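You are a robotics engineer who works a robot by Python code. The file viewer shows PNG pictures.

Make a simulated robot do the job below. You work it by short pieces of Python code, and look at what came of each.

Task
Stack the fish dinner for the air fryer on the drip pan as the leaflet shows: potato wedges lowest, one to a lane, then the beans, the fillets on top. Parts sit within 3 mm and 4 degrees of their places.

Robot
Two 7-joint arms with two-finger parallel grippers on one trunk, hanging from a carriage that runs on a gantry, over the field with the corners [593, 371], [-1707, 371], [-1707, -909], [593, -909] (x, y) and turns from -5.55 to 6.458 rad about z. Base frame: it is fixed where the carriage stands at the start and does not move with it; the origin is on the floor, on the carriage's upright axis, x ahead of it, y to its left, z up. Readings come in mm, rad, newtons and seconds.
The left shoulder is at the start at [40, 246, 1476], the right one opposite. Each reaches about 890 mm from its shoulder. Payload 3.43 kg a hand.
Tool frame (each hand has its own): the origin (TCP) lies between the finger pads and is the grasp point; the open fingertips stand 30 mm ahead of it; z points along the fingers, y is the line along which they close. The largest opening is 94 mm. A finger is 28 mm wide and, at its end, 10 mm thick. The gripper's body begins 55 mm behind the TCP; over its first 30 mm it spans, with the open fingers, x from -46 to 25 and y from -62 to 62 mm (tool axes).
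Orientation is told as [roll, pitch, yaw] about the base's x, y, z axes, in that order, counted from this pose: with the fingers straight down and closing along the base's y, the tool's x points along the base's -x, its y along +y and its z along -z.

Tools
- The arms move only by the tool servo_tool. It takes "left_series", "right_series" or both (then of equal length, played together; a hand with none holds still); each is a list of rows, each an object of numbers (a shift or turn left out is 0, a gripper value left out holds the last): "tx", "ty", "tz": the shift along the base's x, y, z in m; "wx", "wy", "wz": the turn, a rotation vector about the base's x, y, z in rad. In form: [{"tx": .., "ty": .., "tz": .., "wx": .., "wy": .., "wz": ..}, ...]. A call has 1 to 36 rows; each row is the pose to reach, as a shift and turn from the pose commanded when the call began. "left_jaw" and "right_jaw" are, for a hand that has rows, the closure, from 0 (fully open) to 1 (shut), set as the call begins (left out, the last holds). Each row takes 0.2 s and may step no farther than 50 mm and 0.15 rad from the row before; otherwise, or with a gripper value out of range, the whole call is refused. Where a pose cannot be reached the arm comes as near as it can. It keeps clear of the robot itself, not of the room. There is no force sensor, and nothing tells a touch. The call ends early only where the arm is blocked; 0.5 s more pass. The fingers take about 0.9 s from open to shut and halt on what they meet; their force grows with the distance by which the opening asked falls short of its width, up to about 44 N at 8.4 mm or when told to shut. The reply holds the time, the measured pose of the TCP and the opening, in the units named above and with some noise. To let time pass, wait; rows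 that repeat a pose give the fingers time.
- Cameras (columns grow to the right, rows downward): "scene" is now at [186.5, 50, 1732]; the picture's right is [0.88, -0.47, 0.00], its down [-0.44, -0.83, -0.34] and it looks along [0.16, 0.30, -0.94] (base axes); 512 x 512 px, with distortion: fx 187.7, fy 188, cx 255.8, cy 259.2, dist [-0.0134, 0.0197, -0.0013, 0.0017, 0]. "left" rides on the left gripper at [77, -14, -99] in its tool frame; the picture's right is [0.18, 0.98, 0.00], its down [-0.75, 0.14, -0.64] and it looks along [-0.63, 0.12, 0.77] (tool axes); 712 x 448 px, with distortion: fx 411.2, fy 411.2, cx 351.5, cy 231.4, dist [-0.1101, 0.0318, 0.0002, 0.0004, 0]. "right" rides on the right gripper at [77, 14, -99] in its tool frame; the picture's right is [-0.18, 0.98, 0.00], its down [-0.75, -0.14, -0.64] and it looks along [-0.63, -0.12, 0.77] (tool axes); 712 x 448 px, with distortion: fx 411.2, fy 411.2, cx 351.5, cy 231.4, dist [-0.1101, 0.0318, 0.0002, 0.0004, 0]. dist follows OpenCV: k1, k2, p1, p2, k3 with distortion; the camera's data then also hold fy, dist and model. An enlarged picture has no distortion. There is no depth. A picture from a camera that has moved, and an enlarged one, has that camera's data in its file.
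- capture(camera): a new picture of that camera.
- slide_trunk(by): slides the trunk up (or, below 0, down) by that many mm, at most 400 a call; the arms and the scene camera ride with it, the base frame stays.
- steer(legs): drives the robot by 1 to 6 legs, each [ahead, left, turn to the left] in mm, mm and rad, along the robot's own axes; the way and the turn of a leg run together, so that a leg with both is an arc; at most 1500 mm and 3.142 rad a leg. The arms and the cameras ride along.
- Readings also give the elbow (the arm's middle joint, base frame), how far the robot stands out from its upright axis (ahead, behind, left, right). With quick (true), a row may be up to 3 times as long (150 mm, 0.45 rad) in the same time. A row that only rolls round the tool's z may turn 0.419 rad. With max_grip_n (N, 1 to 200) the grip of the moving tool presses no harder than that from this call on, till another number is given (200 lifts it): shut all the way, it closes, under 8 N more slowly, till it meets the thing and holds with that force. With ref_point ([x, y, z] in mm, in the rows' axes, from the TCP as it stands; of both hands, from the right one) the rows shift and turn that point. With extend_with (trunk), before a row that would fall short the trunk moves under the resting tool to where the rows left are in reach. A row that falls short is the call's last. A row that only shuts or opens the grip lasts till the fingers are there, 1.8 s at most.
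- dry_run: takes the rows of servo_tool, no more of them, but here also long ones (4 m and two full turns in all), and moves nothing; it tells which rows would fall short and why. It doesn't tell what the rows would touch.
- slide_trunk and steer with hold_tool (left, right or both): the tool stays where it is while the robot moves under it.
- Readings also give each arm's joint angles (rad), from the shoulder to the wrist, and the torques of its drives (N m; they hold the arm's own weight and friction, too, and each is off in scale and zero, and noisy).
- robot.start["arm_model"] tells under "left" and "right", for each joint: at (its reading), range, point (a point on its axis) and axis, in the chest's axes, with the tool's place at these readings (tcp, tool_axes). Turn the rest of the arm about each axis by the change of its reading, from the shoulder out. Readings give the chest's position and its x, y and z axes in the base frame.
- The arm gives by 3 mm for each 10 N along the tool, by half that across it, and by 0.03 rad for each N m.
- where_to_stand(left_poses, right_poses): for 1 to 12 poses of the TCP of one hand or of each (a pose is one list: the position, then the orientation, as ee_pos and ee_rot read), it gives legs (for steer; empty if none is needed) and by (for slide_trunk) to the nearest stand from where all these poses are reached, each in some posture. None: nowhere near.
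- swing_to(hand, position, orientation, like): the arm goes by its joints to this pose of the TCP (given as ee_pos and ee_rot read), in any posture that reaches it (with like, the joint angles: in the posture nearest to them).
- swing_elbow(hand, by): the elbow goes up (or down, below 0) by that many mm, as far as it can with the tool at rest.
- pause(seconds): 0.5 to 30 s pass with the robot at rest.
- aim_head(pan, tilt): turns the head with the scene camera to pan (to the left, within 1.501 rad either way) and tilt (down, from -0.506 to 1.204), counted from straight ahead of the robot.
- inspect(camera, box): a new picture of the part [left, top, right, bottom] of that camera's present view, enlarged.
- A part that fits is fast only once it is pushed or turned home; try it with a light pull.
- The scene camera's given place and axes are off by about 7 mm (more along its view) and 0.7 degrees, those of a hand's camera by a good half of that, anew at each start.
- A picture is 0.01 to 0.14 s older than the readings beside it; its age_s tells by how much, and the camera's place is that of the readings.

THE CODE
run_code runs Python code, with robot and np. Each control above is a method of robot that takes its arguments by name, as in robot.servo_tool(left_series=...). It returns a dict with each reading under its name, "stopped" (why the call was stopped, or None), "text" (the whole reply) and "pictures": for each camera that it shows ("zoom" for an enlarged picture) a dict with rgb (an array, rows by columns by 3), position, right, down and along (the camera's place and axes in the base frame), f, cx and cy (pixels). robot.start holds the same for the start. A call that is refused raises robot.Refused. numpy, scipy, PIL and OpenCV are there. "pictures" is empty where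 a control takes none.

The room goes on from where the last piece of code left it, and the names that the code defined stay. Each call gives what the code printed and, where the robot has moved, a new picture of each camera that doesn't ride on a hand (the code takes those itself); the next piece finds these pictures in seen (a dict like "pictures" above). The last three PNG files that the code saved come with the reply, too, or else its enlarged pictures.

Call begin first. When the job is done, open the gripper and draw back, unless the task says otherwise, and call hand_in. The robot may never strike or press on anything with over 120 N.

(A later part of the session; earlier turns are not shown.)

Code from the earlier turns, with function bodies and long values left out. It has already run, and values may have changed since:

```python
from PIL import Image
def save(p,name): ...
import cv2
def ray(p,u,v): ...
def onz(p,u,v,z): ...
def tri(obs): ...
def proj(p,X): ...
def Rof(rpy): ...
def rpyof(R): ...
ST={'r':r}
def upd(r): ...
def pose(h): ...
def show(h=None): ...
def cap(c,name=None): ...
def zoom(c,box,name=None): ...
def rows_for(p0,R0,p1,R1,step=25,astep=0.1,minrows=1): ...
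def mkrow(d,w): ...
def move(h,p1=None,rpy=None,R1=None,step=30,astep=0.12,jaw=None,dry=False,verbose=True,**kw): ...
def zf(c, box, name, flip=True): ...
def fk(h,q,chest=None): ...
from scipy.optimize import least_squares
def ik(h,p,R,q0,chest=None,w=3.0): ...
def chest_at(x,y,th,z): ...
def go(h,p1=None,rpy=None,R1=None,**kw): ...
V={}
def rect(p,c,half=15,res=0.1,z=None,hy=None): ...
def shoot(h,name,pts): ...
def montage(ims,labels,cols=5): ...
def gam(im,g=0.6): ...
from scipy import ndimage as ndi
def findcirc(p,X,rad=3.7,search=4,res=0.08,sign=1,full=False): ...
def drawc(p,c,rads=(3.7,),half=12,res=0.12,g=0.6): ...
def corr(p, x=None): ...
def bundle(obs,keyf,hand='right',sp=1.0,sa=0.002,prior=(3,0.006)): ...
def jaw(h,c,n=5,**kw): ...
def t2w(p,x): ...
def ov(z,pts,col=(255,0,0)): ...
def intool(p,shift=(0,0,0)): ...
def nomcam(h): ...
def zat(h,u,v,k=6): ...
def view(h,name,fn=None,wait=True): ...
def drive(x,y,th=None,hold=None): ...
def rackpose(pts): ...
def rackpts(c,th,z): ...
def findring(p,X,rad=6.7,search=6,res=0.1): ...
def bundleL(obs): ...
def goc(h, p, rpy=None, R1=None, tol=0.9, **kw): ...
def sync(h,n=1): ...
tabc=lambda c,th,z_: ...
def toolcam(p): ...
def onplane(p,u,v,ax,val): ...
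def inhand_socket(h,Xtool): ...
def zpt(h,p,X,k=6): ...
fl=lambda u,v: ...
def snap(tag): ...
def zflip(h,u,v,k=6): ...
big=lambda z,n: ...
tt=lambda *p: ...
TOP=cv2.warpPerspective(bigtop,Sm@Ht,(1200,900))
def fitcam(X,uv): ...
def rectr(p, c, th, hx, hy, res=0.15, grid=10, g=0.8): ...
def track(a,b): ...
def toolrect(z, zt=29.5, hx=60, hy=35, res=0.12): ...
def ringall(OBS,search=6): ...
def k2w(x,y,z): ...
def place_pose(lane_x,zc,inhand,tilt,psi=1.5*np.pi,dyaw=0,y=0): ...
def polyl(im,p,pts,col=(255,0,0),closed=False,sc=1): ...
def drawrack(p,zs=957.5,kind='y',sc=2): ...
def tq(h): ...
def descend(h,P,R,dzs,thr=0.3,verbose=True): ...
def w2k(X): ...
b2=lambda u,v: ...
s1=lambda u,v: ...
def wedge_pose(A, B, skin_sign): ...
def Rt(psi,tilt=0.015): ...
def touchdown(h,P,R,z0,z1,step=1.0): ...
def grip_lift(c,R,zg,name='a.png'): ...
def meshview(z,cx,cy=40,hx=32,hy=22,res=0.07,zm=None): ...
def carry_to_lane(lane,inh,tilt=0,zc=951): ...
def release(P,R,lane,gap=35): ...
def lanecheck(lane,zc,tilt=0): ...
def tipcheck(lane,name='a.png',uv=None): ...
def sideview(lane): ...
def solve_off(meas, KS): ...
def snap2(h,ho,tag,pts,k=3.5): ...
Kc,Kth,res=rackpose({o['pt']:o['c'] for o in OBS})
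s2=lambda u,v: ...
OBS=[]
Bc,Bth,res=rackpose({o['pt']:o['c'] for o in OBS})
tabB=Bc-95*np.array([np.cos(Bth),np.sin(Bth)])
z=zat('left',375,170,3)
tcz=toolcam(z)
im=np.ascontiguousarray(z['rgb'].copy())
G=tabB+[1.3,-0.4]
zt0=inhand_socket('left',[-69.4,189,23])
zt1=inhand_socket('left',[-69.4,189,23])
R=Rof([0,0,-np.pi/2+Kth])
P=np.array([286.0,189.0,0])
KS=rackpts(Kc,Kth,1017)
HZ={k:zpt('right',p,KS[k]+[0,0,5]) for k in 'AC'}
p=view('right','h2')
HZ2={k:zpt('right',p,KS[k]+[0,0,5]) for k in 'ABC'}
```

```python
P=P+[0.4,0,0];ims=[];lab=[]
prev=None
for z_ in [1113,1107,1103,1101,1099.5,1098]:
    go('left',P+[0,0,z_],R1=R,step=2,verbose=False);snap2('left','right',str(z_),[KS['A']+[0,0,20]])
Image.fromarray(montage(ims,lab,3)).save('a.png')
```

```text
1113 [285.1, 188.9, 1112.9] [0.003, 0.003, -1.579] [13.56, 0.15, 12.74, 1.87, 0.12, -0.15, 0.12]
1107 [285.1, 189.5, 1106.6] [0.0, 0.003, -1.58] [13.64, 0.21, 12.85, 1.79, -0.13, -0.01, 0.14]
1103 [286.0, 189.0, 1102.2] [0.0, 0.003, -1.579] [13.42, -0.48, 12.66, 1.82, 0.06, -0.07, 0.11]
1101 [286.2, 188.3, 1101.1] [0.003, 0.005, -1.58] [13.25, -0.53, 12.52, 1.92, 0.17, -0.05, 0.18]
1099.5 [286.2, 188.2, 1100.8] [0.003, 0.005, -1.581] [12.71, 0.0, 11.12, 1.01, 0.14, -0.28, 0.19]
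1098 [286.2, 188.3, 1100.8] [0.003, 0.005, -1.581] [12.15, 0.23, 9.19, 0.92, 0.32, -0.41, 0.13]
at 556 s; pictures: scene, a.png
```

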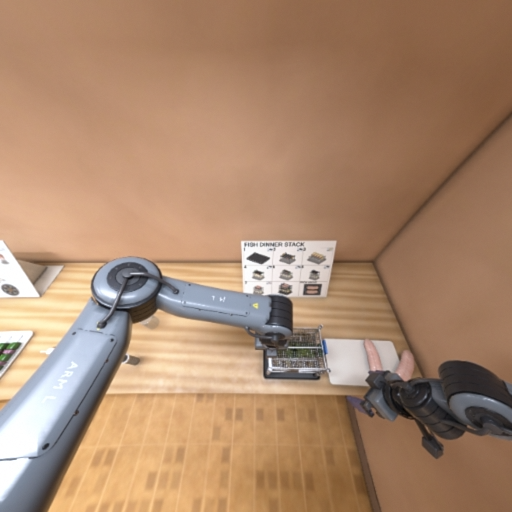

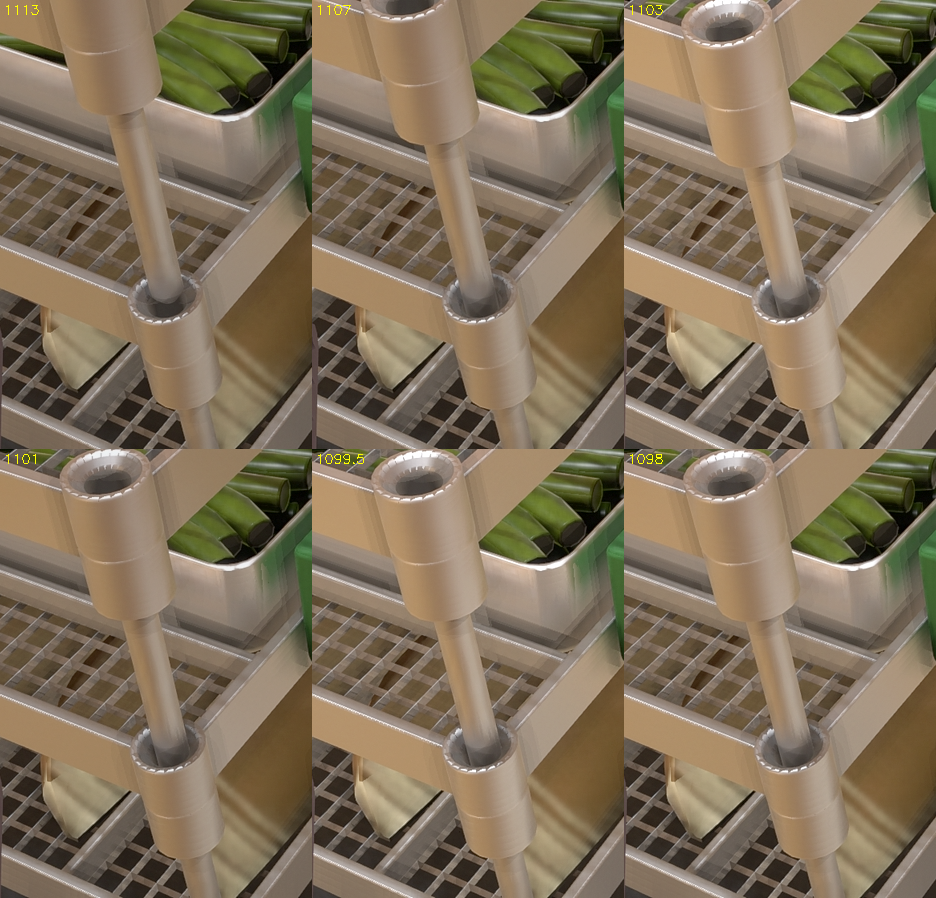

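```python
go('left',P+[0,0,1100.7],R1=R,step=2,verbose=False)
jaw('left',0.75,n=5)
go('left',P+[0,0,1165],R1=R,step=10)
go('left',[100,200,1180],R1=R,step=25,jaw=0)
go('right',[740,170,1090],[0,0.15,np.pi],step=25);show('right')
F1=view('right','f1')
go('right',[770,185,1070],[0,0.1,1.5*np.pi-0.1],step=25);show('right')
F2=view('right','f2')
Image.fromarray(np.vstack([F1['rgb'],F2['rgb']])).resize((1068,1344),Image.LANCZOS).save('a.png')
```

```text
left gap 23.5 None
left at [ 284.8  189.8 1164.4] [0.001, 0.005, -1.581] err [-1.6  0.8 -0.6] gap 23.5
left at [  99.9  200.5 1179.5] [0.006, 0.002, -1.581] err [-0.1  0.5 -0.5] gap 93.7
right at [ 740.3  168.3 1089.6] [0.003, 0.149, -3.136] err [ 0.3 -1.7 -0.4] gap 93.4
right [740.3, 168.3, 1089.6] [0.003, 0.149, -3.136] gap 93.4 elbow [825.4, -49.9, 1490.7] q [1.623, 1.407, -2.133, 1.925, -1.159, -0.291, 0.489]
t 564.0 stopped None base [253.8, -167.9, 1.575] chest z 1502.2
right at [ 770.5  186.  1069.3] [0.003, 0.103, -1.666] err [ 0.5  1.  -0.7] gap 93.4
right [770.5, 186.0, 1069.3] [0.003, 0.103, -1.666] gap 93.4 elbow [832.4, -74.6, 1484.5] q [1.539, 1.489, -2.1, 1.801, -0.927, -0.164, -1.208]
t 567.5 stopped None base [253.8, -167.9, 1.575] chest z 1502.2
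at 568 s; pictures: scene, a.png
```

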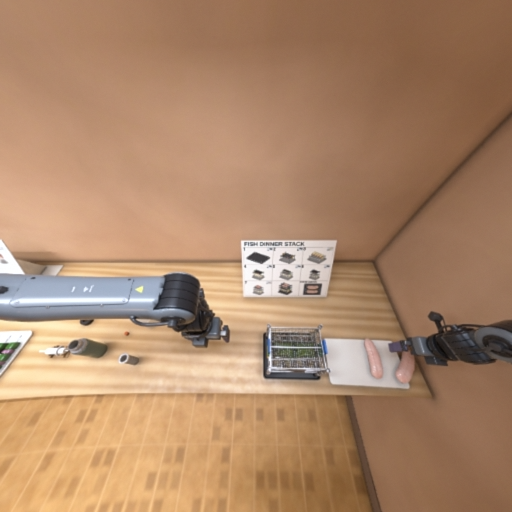

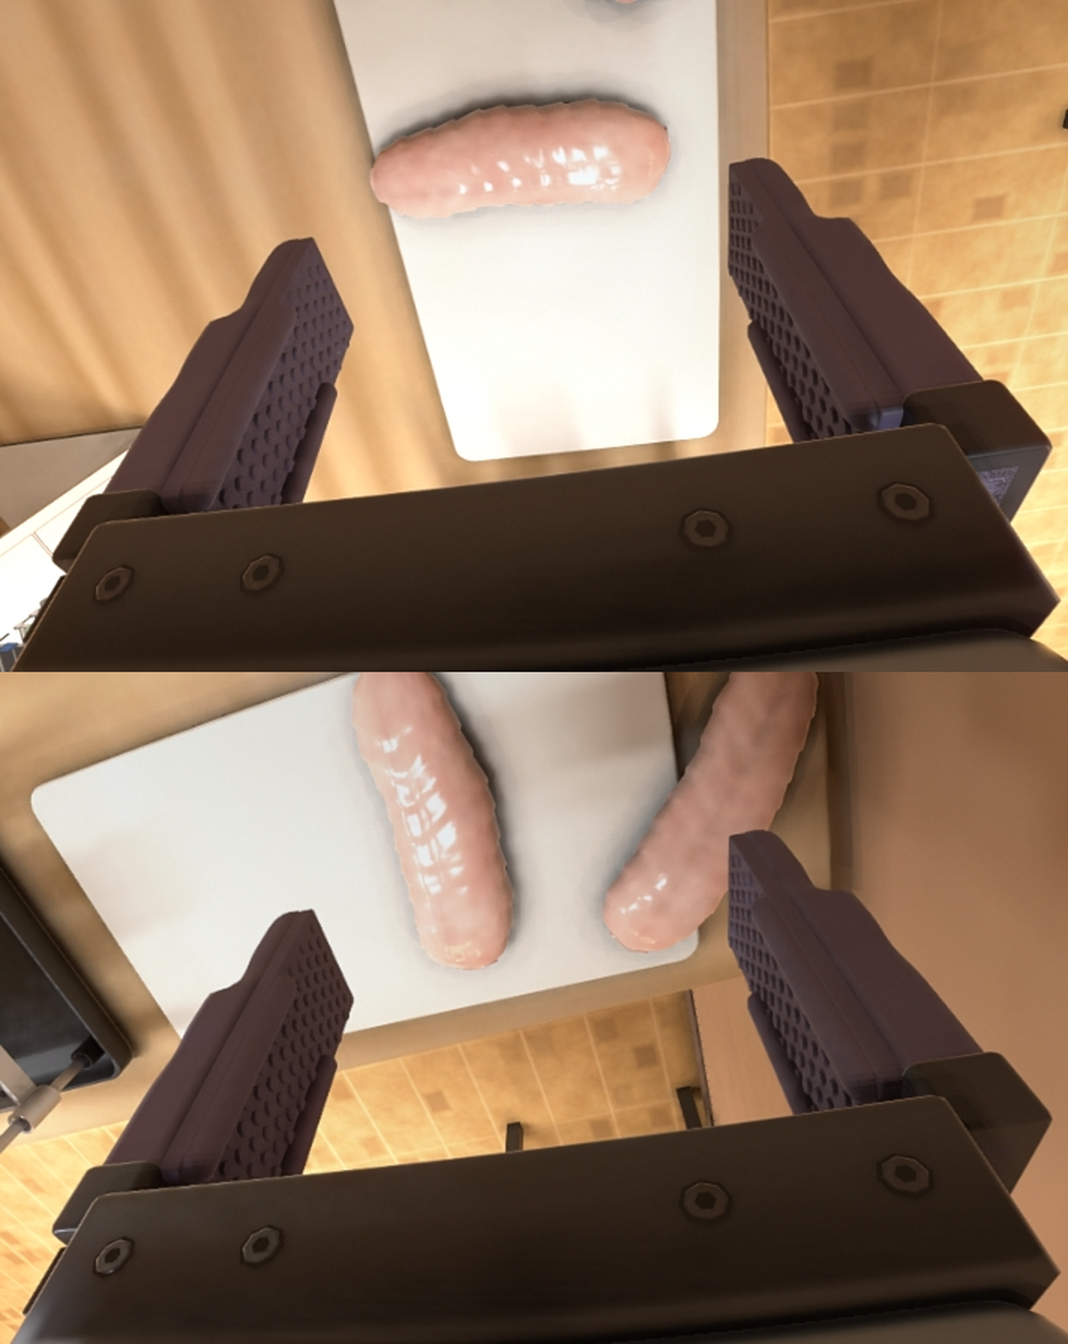

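```python
print('table edge',onz(F2,*s2(829,780),880),onz(F2,*s2(820,680),880))
print('wall foot',onz(F2,*s2(690,995),0),onz(F2,*s2(703,1085),0))
go('right',[770,175,1120],[0,0.3,1.5*np.pi],step=25);show('right')
F3=view('right','f3');z3=zat('right',365,110,1.5)
Image.fromarray(np.vstack([rectr(z3,[790,170,903],0,140,100,0.22)])).save('a.png');save(F3,'b.png')
```

```text
table edge [904.93634845 149.08198351 880.        ] [903.28016667 193.56405978 880.        ]
wall foot [ 921.70075211 -544.07202011    0.        ] [ 917.07875735 -815.64411541    0.        ]
right at [ 768.8  175.5 1117.9] [0.004, 0.298, -1.568] err [-1.2  0.5 -2.1] gap 93.4
right [768.8, 175.5, 1117.9] [0.004, 0.298, -1.568] gap 93.4 elbow [834.9, -156.0, 1481.8] q [1.669, 1.742, -2.093, 2.002, -0.887, -0.251, -1.41]
t 569.1 stopped None base [253.8, -167.9, 1.575] chest z 1502.4
at 570 s; pictures: scene, a.png, b.png
```

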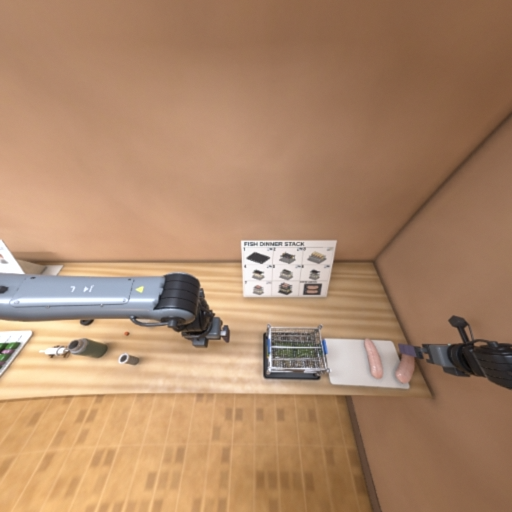

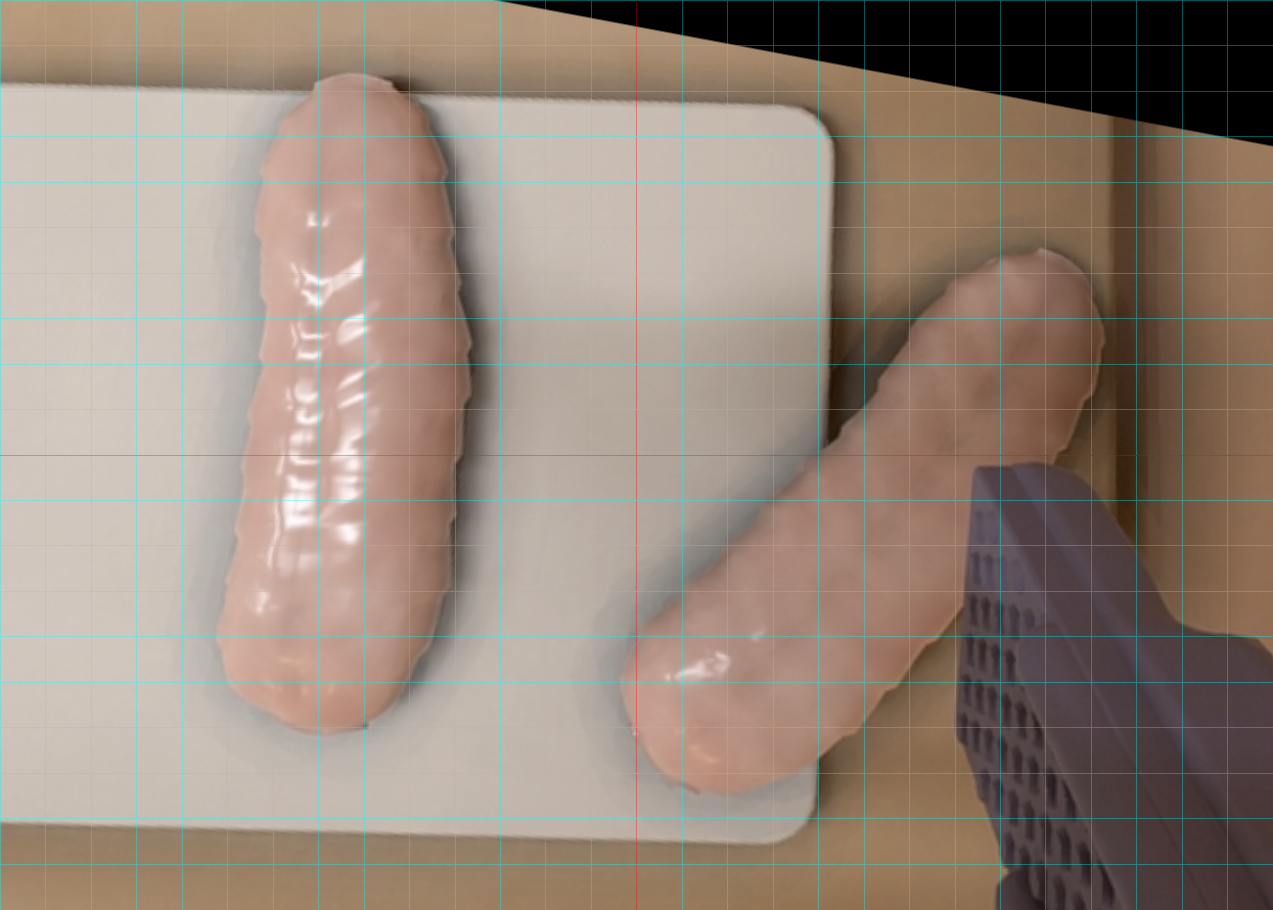

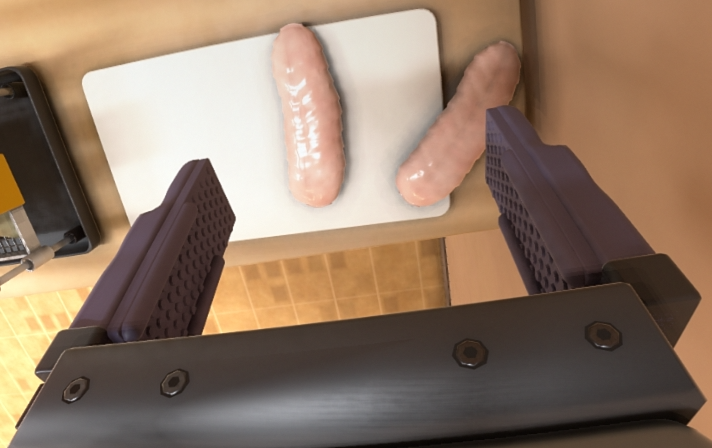

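```python
go('right',[715,165,1110],[0,0.2,1.5*np.pi],step=25)
drive(205,-168,hold='right')
def outline(mask):
    cs,_=cv2.findContours(mask.astype(np.uint8),cv2.RETR_EXTERNAL,cv2.CHAIN_APPROX_NONE)
    cs=sorted(cs,key=cv2.contourArea,reverse=True);return [c[:,0,:].astype(float) for c in cs[:2]]
T=TOP.astype(float)
m=(T[...,0]>95)&(T[...,0]-T[...,1]>22)&(T[...,1]-T[...,2]<32)
m[:,:200]=0;m[:,990:]=0;m[:140]=0;m[770:]=0
m=ndi.binary_fill_holes(ndi.binary_closing(m,iterations=4));m=ndi.binary_opening(m,iterations=3)
TM=[]
for c_ in outline(m):
    q=np.c_[(c_[:,0]-600.5)/5,(449.5-c_[:,1])/5];TM.append(q)
TM.sort(key=lambda q:-q[:,1].mean())
for q in TM:
    M=cv2.moments(q.astype(np.float32));print('bbox',q.min(0),q.max(0),'centre',(q.min(0)+q.max(0))/2,'centroid',M['m10']/M['m00'],M['m01']/M['m00'])
im=TOP.copy();cv2.drawContours(im,[c_.astype(np.int32) for c_ in outline(m)],-1,(0,255,0),1);Image.fromarray(im).save('a.png')
```

```text
right at [ 714.1  164.6 1108.3] [0.003, 0.203, -1.568] err [-0.9 -0.4 -1.7] gap 93.4
left [49.6, 199.6, 1179.0] [0.005, 0.002, -1.58] gap 93.7 elbow [-215.2, 162.0, 1548.8] q [1.768, 0.606, -2.004, 2.166, -1.211, -0.04, -0.066]
right [711.7, 164.4, 1108.1] [0.003, 0.203, -1.568] gap 93.4 elbow [788.5, -137.2, 1485.8] q [1.604, 1.681, -2.056, 1.983, -0.951, -0.232, -1.347]
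t 572.1 stopped None base [199.1, -168.0, 1.572] chest z 1502.9
bbox [-72.9   5.7] [73.1 57.7] centre [ 0.1 31.7] centroid -1.7988786090246243 31.81531838583737
bbox [-72.9 -58.7] [73.1 -6.5] centre [  0.1 -32.6] centroid -1.7465959539221945 -32.57898120226215
at 572 s; pictures: scene, a.png
```

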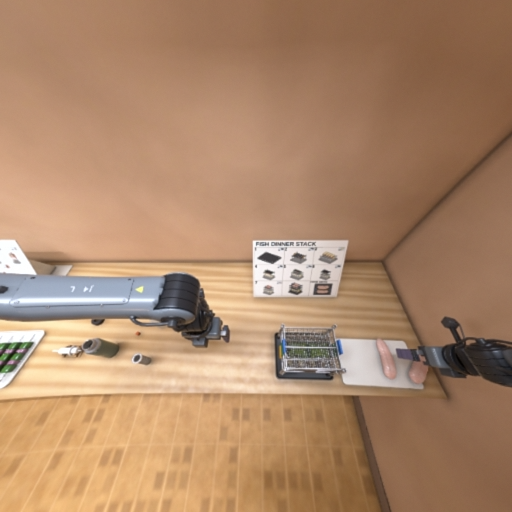

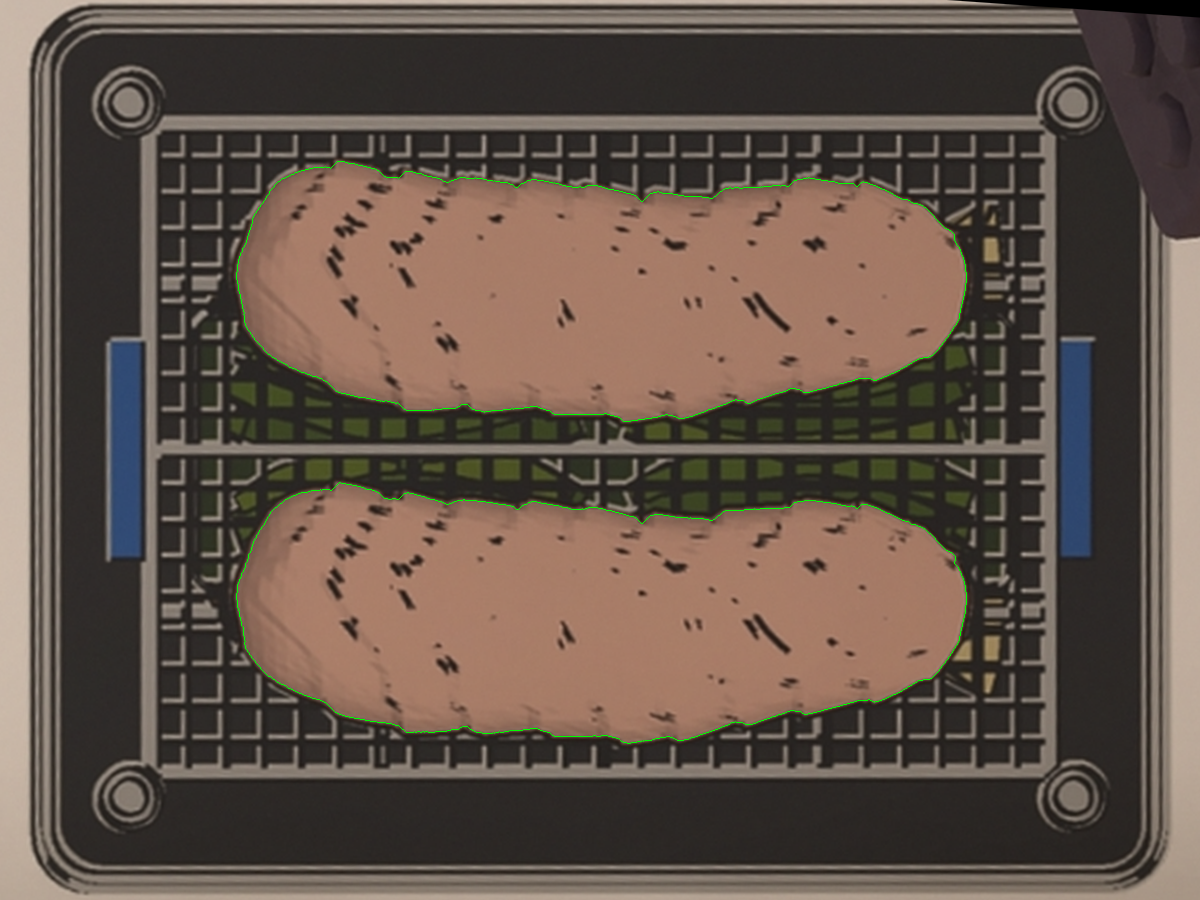

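```python
TPL=TM[0]-[0.1,31.7];TPL=TPL[::4]
from scipy.spatial import cKDTree
def pinkmask(im):
    f=ndi.gaussian_filter(im.astype(float),(1,1,0));r_,g_,b_=f[...,0],f[...,1],f[...,2]
    s=r_+g_+b_+1e-6
    m=((r_-g_)/s>0.052)&((g_-b_)<0.62*(r_-g_))&(s>150)
    m=ndi.binary_opening(m,iterations=2);m=ndi.binary_fill_holes(ndi.binary_closing(m,iterations=4));return m
def xf(pts,x): 
    c,s=np.cos(x[2]),np.sin(x[2]);k=x[3] if len(x)>3 else 1
    return k*pts@np.array([[c,s],[-s,c]])+x[:2]
def fitfillet(z,c0,th0,zs,hx=95,hy=50,res=0.2,scale=True,valid=None,loss=1.0):
    im=rectr(z,[c0[0],c0[1],zs],th0,hx,hy,res,grid=0,g=1);m=pinkmask(im)
    lab,n=ndi.label(m);sz=ndi.sum(m,lab,range(1,n+1));cen=ndi.center_of_mass(m,lab,range(1,n+1))
    k=max(range(n),key=lambda i:sz[i]/(1+abs(cen[i][0]-im.shape[0]/2)*res/10));m=lab==k+1
    c_=outline(m)[0];q=np.c_[(c_[:,0]+.5)*res-hx,hy-(c_[:,1]+.5)*res]
    if valid is not None: q=q[valid(q)]
    full=TM[0]-[0.1,31.7];tree=cKDTree(full)
    def f(x):
        k=x[3] if scale else 1;c,s=np.cos(x[2]),np.sin(x[2])
        loc=(q[::2]-x[:2])@np.array([[c,-s],[s,c]])/k
        return np.r_[tree.query(loc)[0],(x[3]-1)*20]
    best=min((least_squares(f,[dx,dy,0,1],loss='cauchy',f_scale=loss,x_scale=[1,1,.02,.02],diff_step=None,jac='3-point') for dx in(-5,0,5) for dy in(-4,0,4)),key=lambda s:s.cost)
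    x=best.x.copy()
    if not scale:x[3]=1
    o=np.ascontiguousarray(gam(im,.85));pp=xf(full,x);cv2.polylines(o,[np.c_[(pp[:,0]+hx)/res,(hy-pp[:,1])/res].astype(np.int32)],True,(0,255,0),1)
    cw=np.array(c0[:2])+xf(x[None,:2],[0,0,th0])[0]
    print('local',x.round(3),'world',cw.round(1),round(th0+x[2],4),'median err',np.median(best.fun[:-1]).round(2));return cw,th0+x[2],x,o
p=view('right','f4');z=zpt('right',p,[727,180,903],1.7)
c1,th1,x,o=fitfillet(z,[727,180],np.pi/2,903);Image.fromarray(o).save('a.png')
go('right',[700,150,1030],[0,-0.1,np.pi*1.5+1.2],step=25);show('right')
F5=view('right','f5','b.png')
```

```text
local [ 1.494  1.58  -0.055  0.997] world [725.4 181.5] 1.516 median err 0.26
right at [ 699.3  149.  1029.6] [-0.001, -0.099, -0.367] err [-0.7 -1.  -0.4] gap 93.4
right [699.3, 149.0, 1029.6] [-0.001, -0.099, -0.367] gap 93.4 elbow [774.7, -40.2, 1473.3] q [1.419, 1.374, -2.107, 1.806, -0.976, -0.248, -2.377]
t 575.4 stopped None base [199.4, -168.0, 1.572] chest z 1502.5
at 576 s; pictures: scene, a.png, b.png
```

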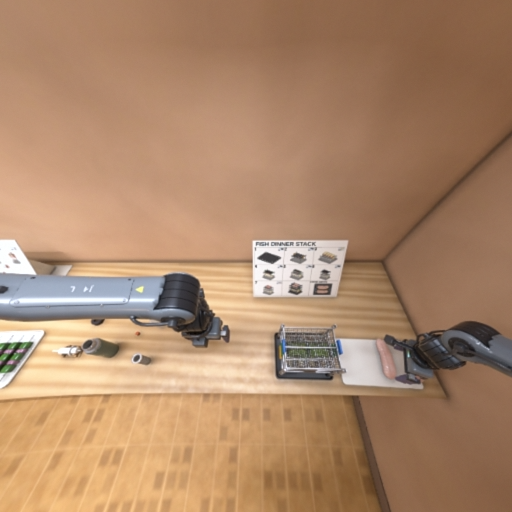

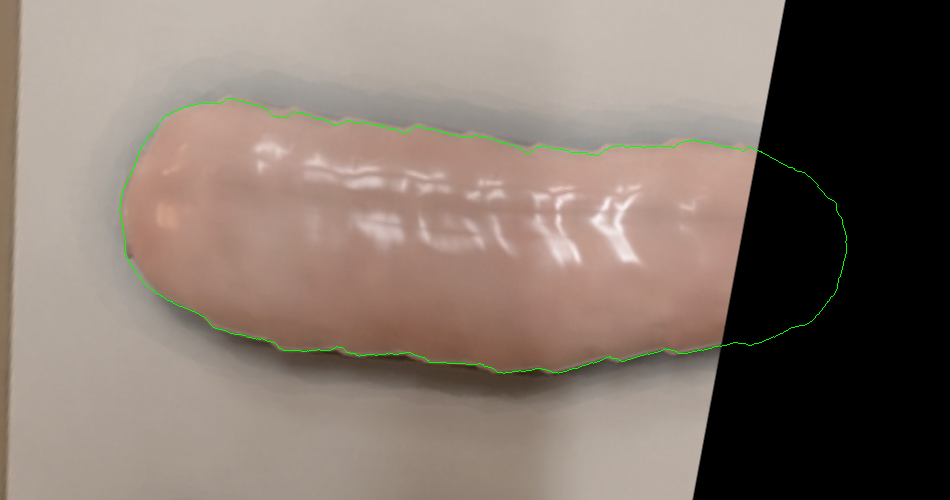

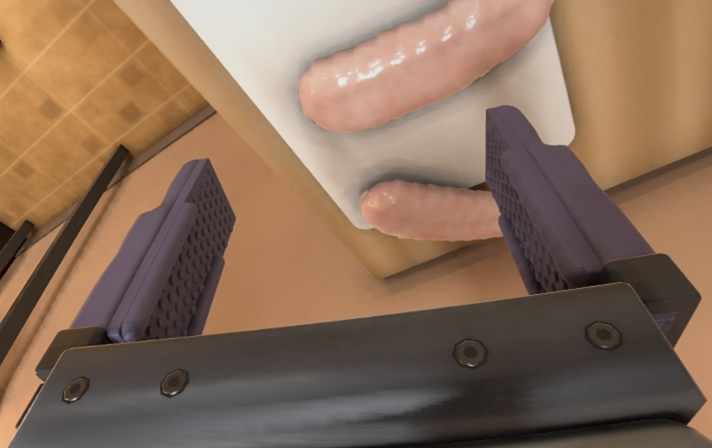

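```python
ims=[]
for nm,Pv in [('F5',F5),('F1',F1)]:
    im=rectr(Pv,[c1[0],c1[1],890],th1,90,50,0.2,grid=10);pp=TPL
    cv2.polylines(im,[np.c_[(pp[:,0]+90)/.2,(50-pp[:,1])/.2].astype(np.int32)],True,(0,255,0),1);ims.append(im)
    rel=xf((Pv['position'][:2]-c1)[None],[0,0,-th1])[0];print(nm,'camera in fillet axes',rel.round(1),Pv['position'][2]-890)
Image.fromarray(np.vstack(ims)).save('a.png')
```

```text
F5 camera in fillet axes [ 7.1 99.4] 228.78284754563356
F1 camera in fillet axes [-24.1 -74.2] 306.3515688545324
at 576 s; pictures: a.png
```

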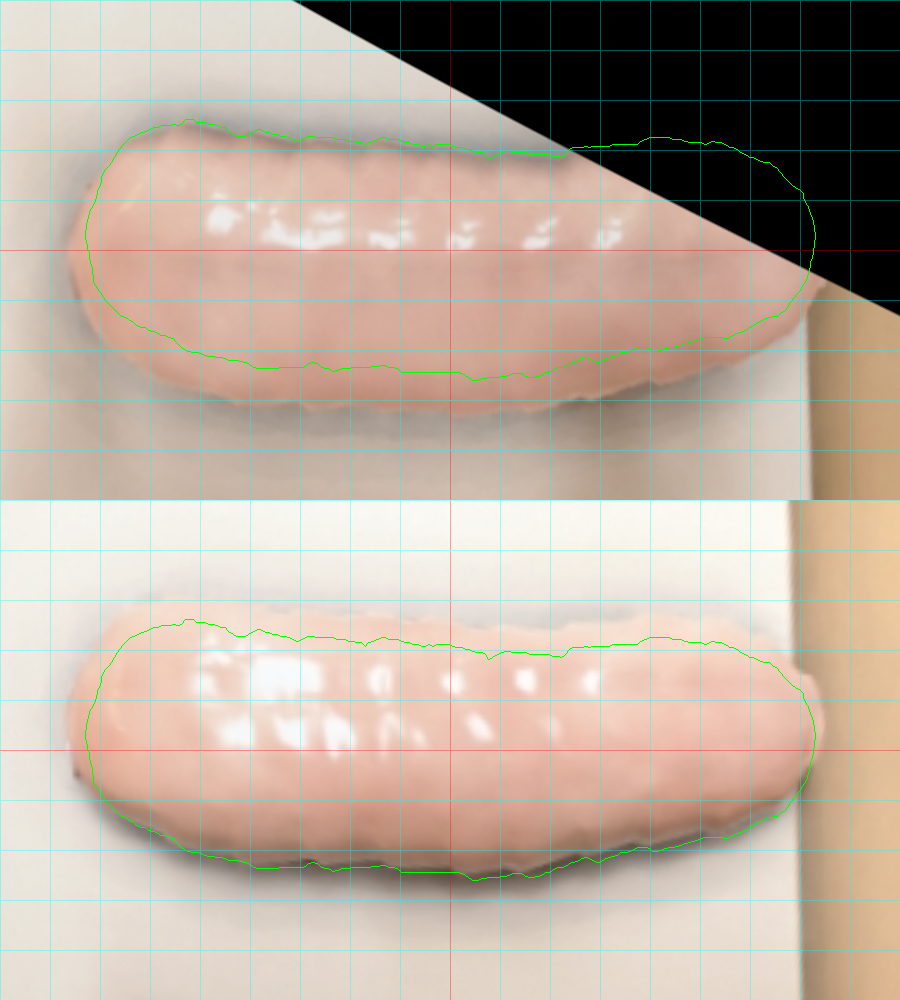

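```python
def fil2w(c,th,x,y): return c+xf(np.array([[x,y]],float),[0,0,th])[0]
g=fil2w(c1,th1,-4,-1.5);psi=th1-0.055+np.pi;R=Rof([0,0,psi])
go('right',np.r_[g,1000],R1=R,step=20,jaw=1-68/94,max_grip_n=200);go('right',np.r_[g,950],R1=R,step=10);go('right',np.r_[g,927],R1=R,step=6);show('right')
def inhand_fillet(zt=18.5,flip=True):
    view('right','tmp');z=zat('right',356,150,1.15);tc=toolcam(z);q=dict(tc);M=np.array([-1,1,-1.])
    for k in ['position','right','down','along']: q[k]=np.array(tc[k])*M
    return q,z
qa,za=inhand_fillet()
jaw('right',1,n=9,max_grip_n=12)
qb,zb=inhand_fillet()
go('right',np.r_[g,947],R1=R,step=3)
qc,zc=inhand_fillet();print(ST['r']['right_finger_gap'])
Image.fromarray(np.vstack([rectr(q_,[0,0,-18.5],np.pi,85,40,0.18) for q_ in(qa,qb,qc)])).save('a.png');save(zc,'b.png')
```

```text
right at [727.1 177.3 999.9] [-0.002, 0.0, -1.685] err [ 0.4 -0.1 -0.1] gap 67.8
right at [726.  175.8 951.9] [-0.001, -0.001, -1.681] err [-0.7 -1.6  1.9] gap 67.8
right at [726.1 177.9 926.9] [-0.001, -0.001, -1.681] err [-0.6  0.5 -0.1] gap 67.8
right [726.1, 177.9, 926.9] [-0.001, -0.001, -1.681] gap 67.8 elbow [749.1, 5.0, 1420.0] q [1.131, 1.178, -2.068, 1.407, -0.653, -0.031, -1.201]
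t 581.4 stopped None base [199.4, -168.0, 1.572] chest z 1500.2
right gap 48.3 None
right at [725.1 176.9 948. ] [-0.002, 0.004, -1.682] err [-1.6 -0.5  1. ] gap 27.7
17.9
at 589 s; pictures: scene, a.png, b.png
```

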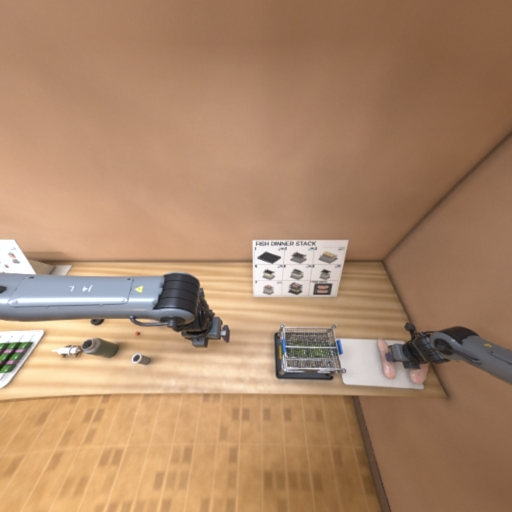

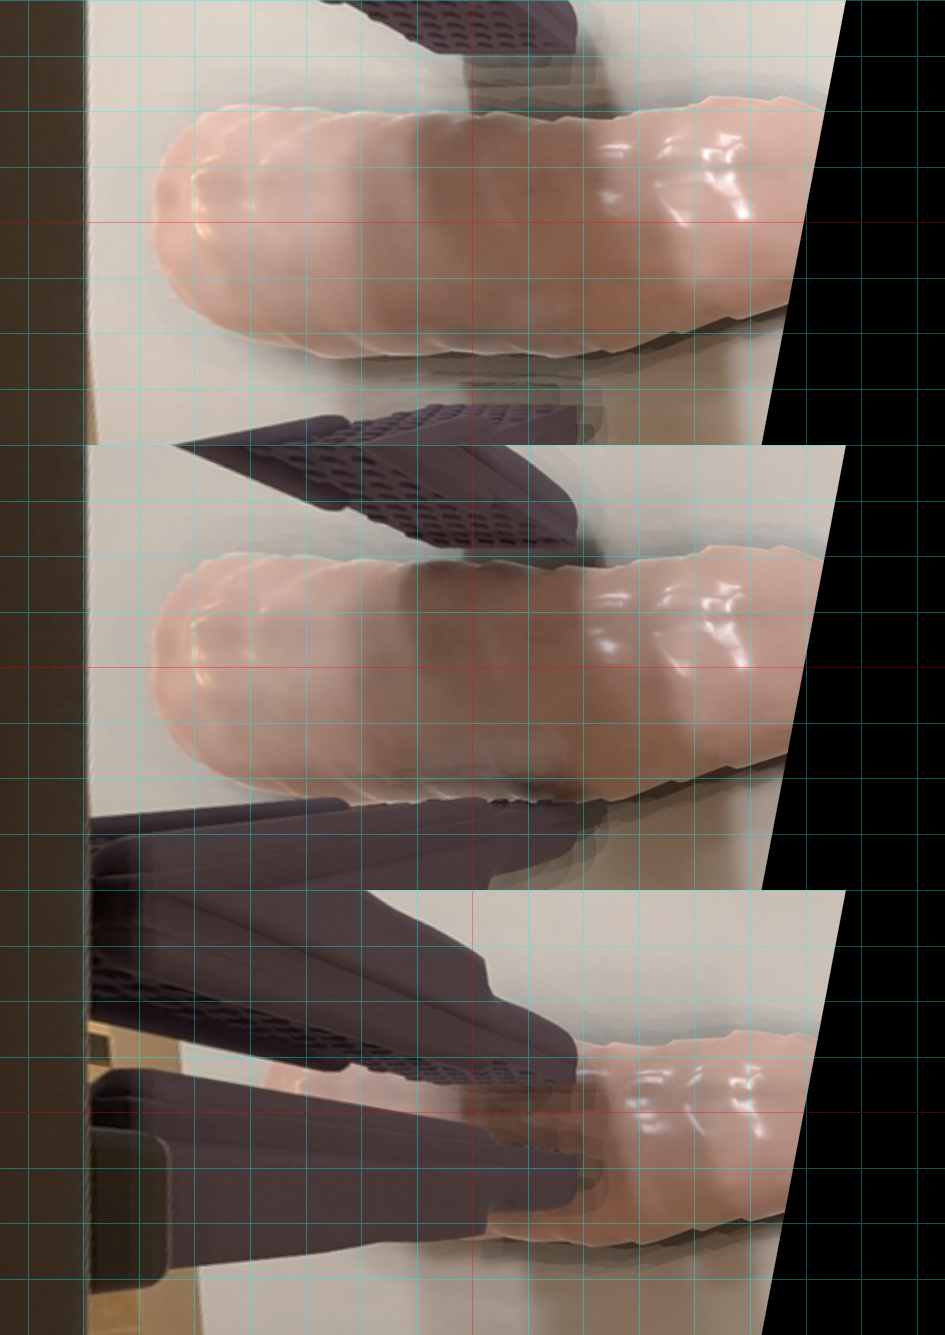

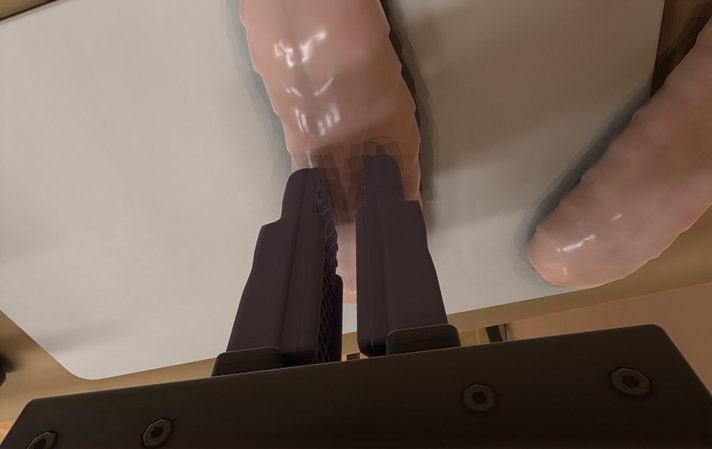

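```python
jaw('right',1-66/94,n=6,max_grip_n=200)
p=view('right','tmp');z=zat('right',356,150,1.15)
Image.fromarray(rectr(z,[c1[0],c1[1],902],th1,90,45,0.2)).save('c.png')
go('right',np.r_[g,927],R1=R,step=5)
for z_ in [924,922.5,921.5]:
    go('right',np.r_[g,z_],R1=R,step=5,verbose=False);print(z_,ST['r']['right_ee_pos'],tq('right'))
qa,za=inhand_fillet()
jaw('right',1,n=9,max_grip_n=12)
qb,zb=inhand_fillet();print(ST['r']['right_finger_gap'],tq('right'))
go('right',np.r_[g,926],R1=R,step=1)
qc,zc=inhand_fillet();print(ST['r']['right_finger_gap'],tq('right'))
Image.fromarray(np.vstack([rectr(q_,[0,0,-20],np.pi,85,40,0.18) for q_ in(qa,qb,qc)])).save('a.png');save(zc,'b.png')
```

```text
right gap 66.3 None
right at [725.6 176.7 928.4] [-0.001, 0.0, -1.68] err [-1.1 -0.7  1.4] gap 66.3
924 [726.0, 177.0, 925.2] [ 1.363e+01  6.970e+00  7.630e+00 -6.600e-01 -1.000e-02 -4.000e-02
  2.500e-01]
922.5 [726.4, 176.7, 922.7] [12.98  6.2   7.35 -1.06  0.05 -0.07  0.22]
921.5 [725.4, 176.9, 920.7] [12.82  6.35  7.37 -0.75  0.04 -0.04  0.17]
right gap 50.3 None
50.3 [ 1.321e+01  6.540e+00  7.620e+00 -1.320e+00 -1.000e-02 -7.000e-02
  2.200e-01]
right at [724.3 178.5 927.9] [-0.001, 0.004, -1.681] err [-2.4  1.1  1.9] gap 50.3
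50.3 [13.14  6.67  7.55 -0.8   0.04 -0.04  0.17]
at 601 s; pictures: scene, c.png, a.png, b.png
```

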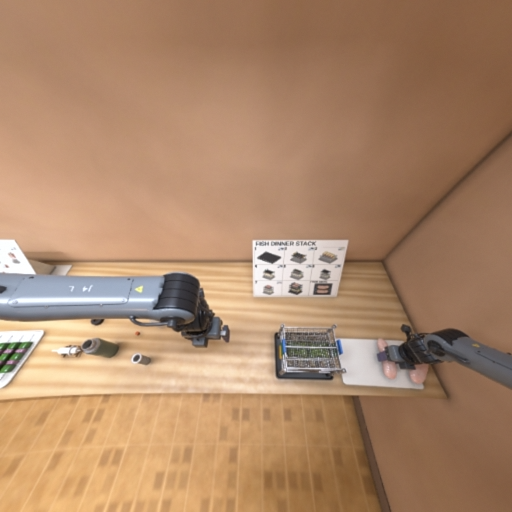

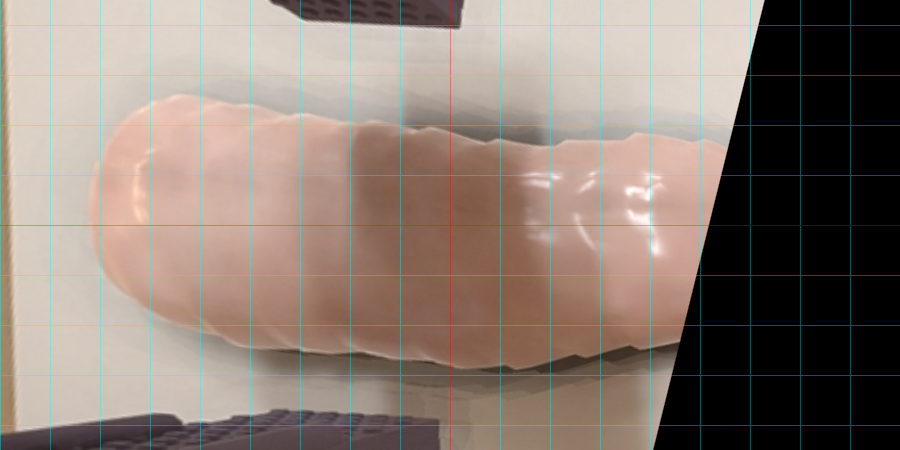

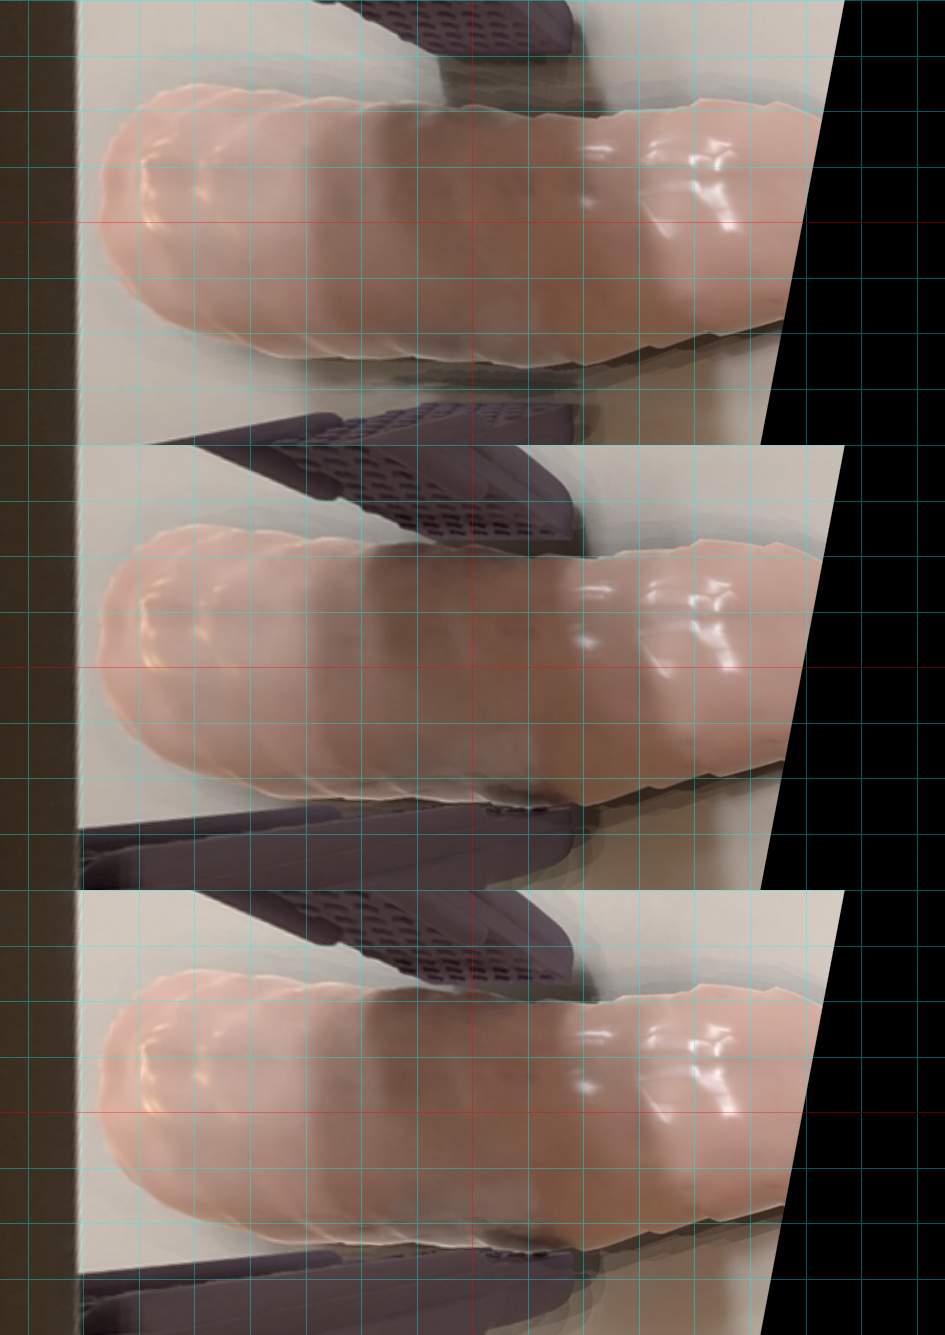

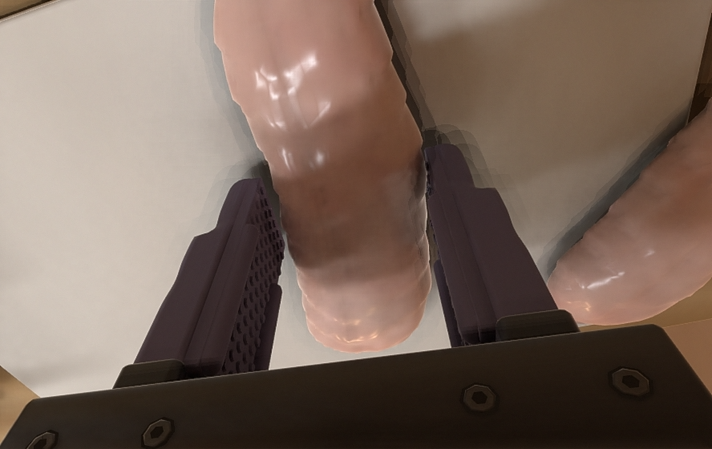

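```python
go('right',np.r_[g,950],R1=R,step=3)
qc,zc=inhand_fillet();print(ST['r']['right_finger_gap'])
ims=[]
for zt in (22,26):
    ch,thh,x,o=fitfillet(qc,[-4,-1],np.pi+0.05,-zt,hx=85,hy=40,res=0.18,valid=lambda q:(q[:,0]>-45)&(q[:,0]<48)&(abs(q[:,1])>12),loss=0.5);ims.append(o)
Image.fromarray(np.vstack(ims)).save('a.png')
```

```text
right at [726.3 177.6 948.7] [-0.003, 0.003, -1.682] err [-0.4  0.2 -1.3] gap 50.3
50.3
local [-2.706 -0.362 -0.051  1.018] world [-1.3 -0.5] 3.141 median err 0.36
local [-4.655  0.242 -0.049  1.05 ] world [ 0.7 -1. ] 3.1428 median err 0.34
at 603 s; pictures: scene, a.png
```

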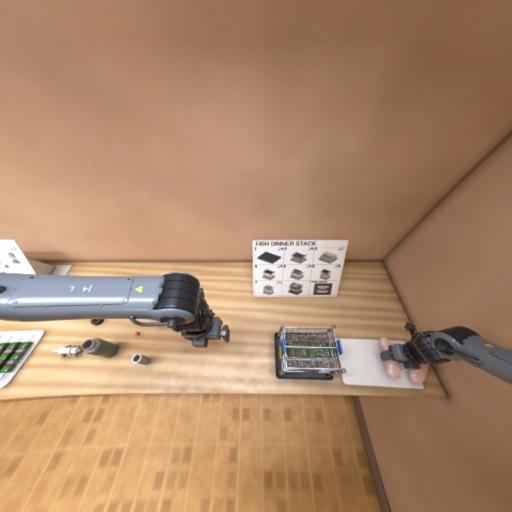

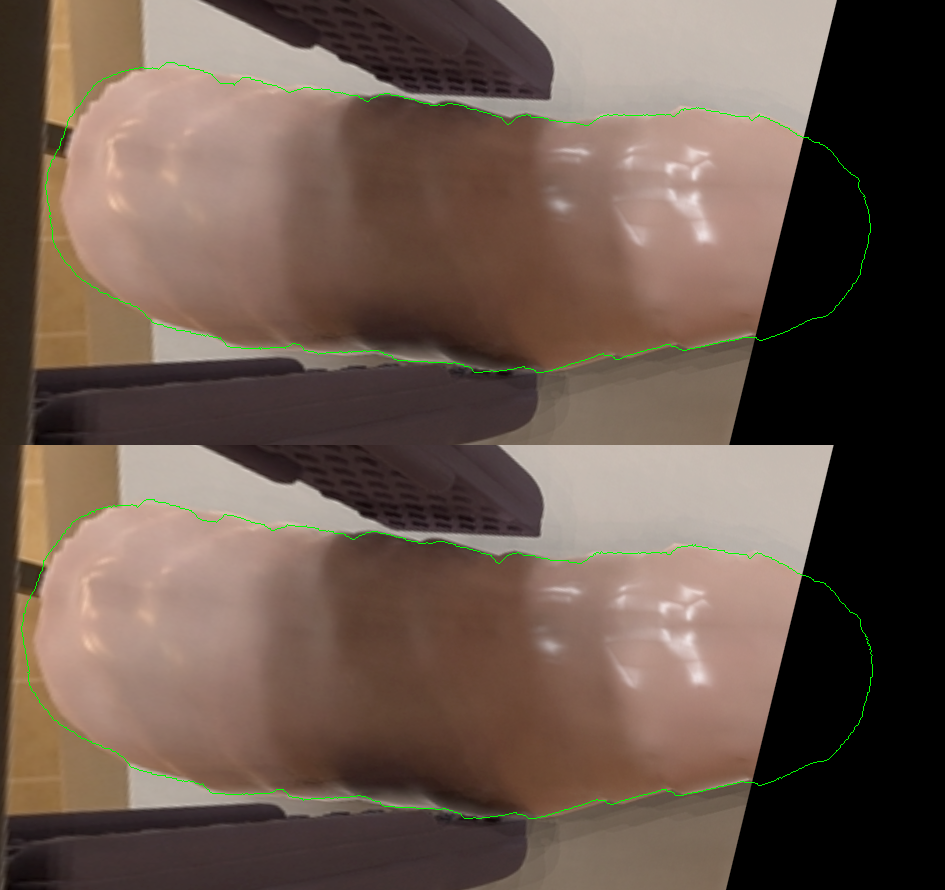

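```python
go('right',np.r_[g,1145],R1=R,step=10)
def fil_pose(yk,inh,ang,z):
    # template x axis = tool +x turned by ang in the mirrored frame
    R_=Rof([0,0,Kth+np.pi-ang]);c=k2w(0,yk,z);return c-R_@np.array([inh[0],inh[1],0]),R_
P,R=fil_pose(-32.15,(2.5,-0.2),0,1145)
go('right',P,R1=R,step=12,astep=0.06);show('right')
KS=rackpts(Kc,Kth,1076.7);OBS=[]
go('right',P+[45,0,0],R1=R,step=12);shoot('right','u1',KS)
go('right',P+[0,0,-20],R1=R,step=10);shoot('right','u2',KS)
ringall(OBS);Image.fromarray(np.vstack([V[n]['rgb'] for n in ['u1','u2']])).save('b.png');print(ST['r']['right_finger_gap'])
```

```text
right at [ 725.   178.3 1145.2] [-0.002, 0.003, -1.68] err [-1.7  0.9  0.2] gap 50.3
right at [ 375.5  157.5 1144.9] [-0.002, 0.002, 3.132] err [-1.2 -0.1 -0.1] gap 50.3
right [375.5, 157.5, 1144.9] [-0.002, 0.002, 3.132] gap 50.3 elbow [642.0, 148.4, 1503.5] q [1.602, 0.703, -1.97, 2.26, -1.26, -0.222, 1.527]
t 614.2 stopped None base [199.4, -168.0, 1.572] chest z 1507.5
right at [ 420.8  157.9 1144.8] [-0.002, 0.001, 3.134] err [-0.9  0.3 -0.2] gap 50.3
right at [ 376.   156.9 1124.5] [0.0, 0.002, 3.132] err [-0.7 -0.7 -0.5] gap 50.3
u1 C [ 472.6   258.56 1076.7 ] 0.47
u2 B [ 287.45  125.99 1076.7 ] 0.11
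50.3
at 618 s; pictures: scene, a.png, b.png
```

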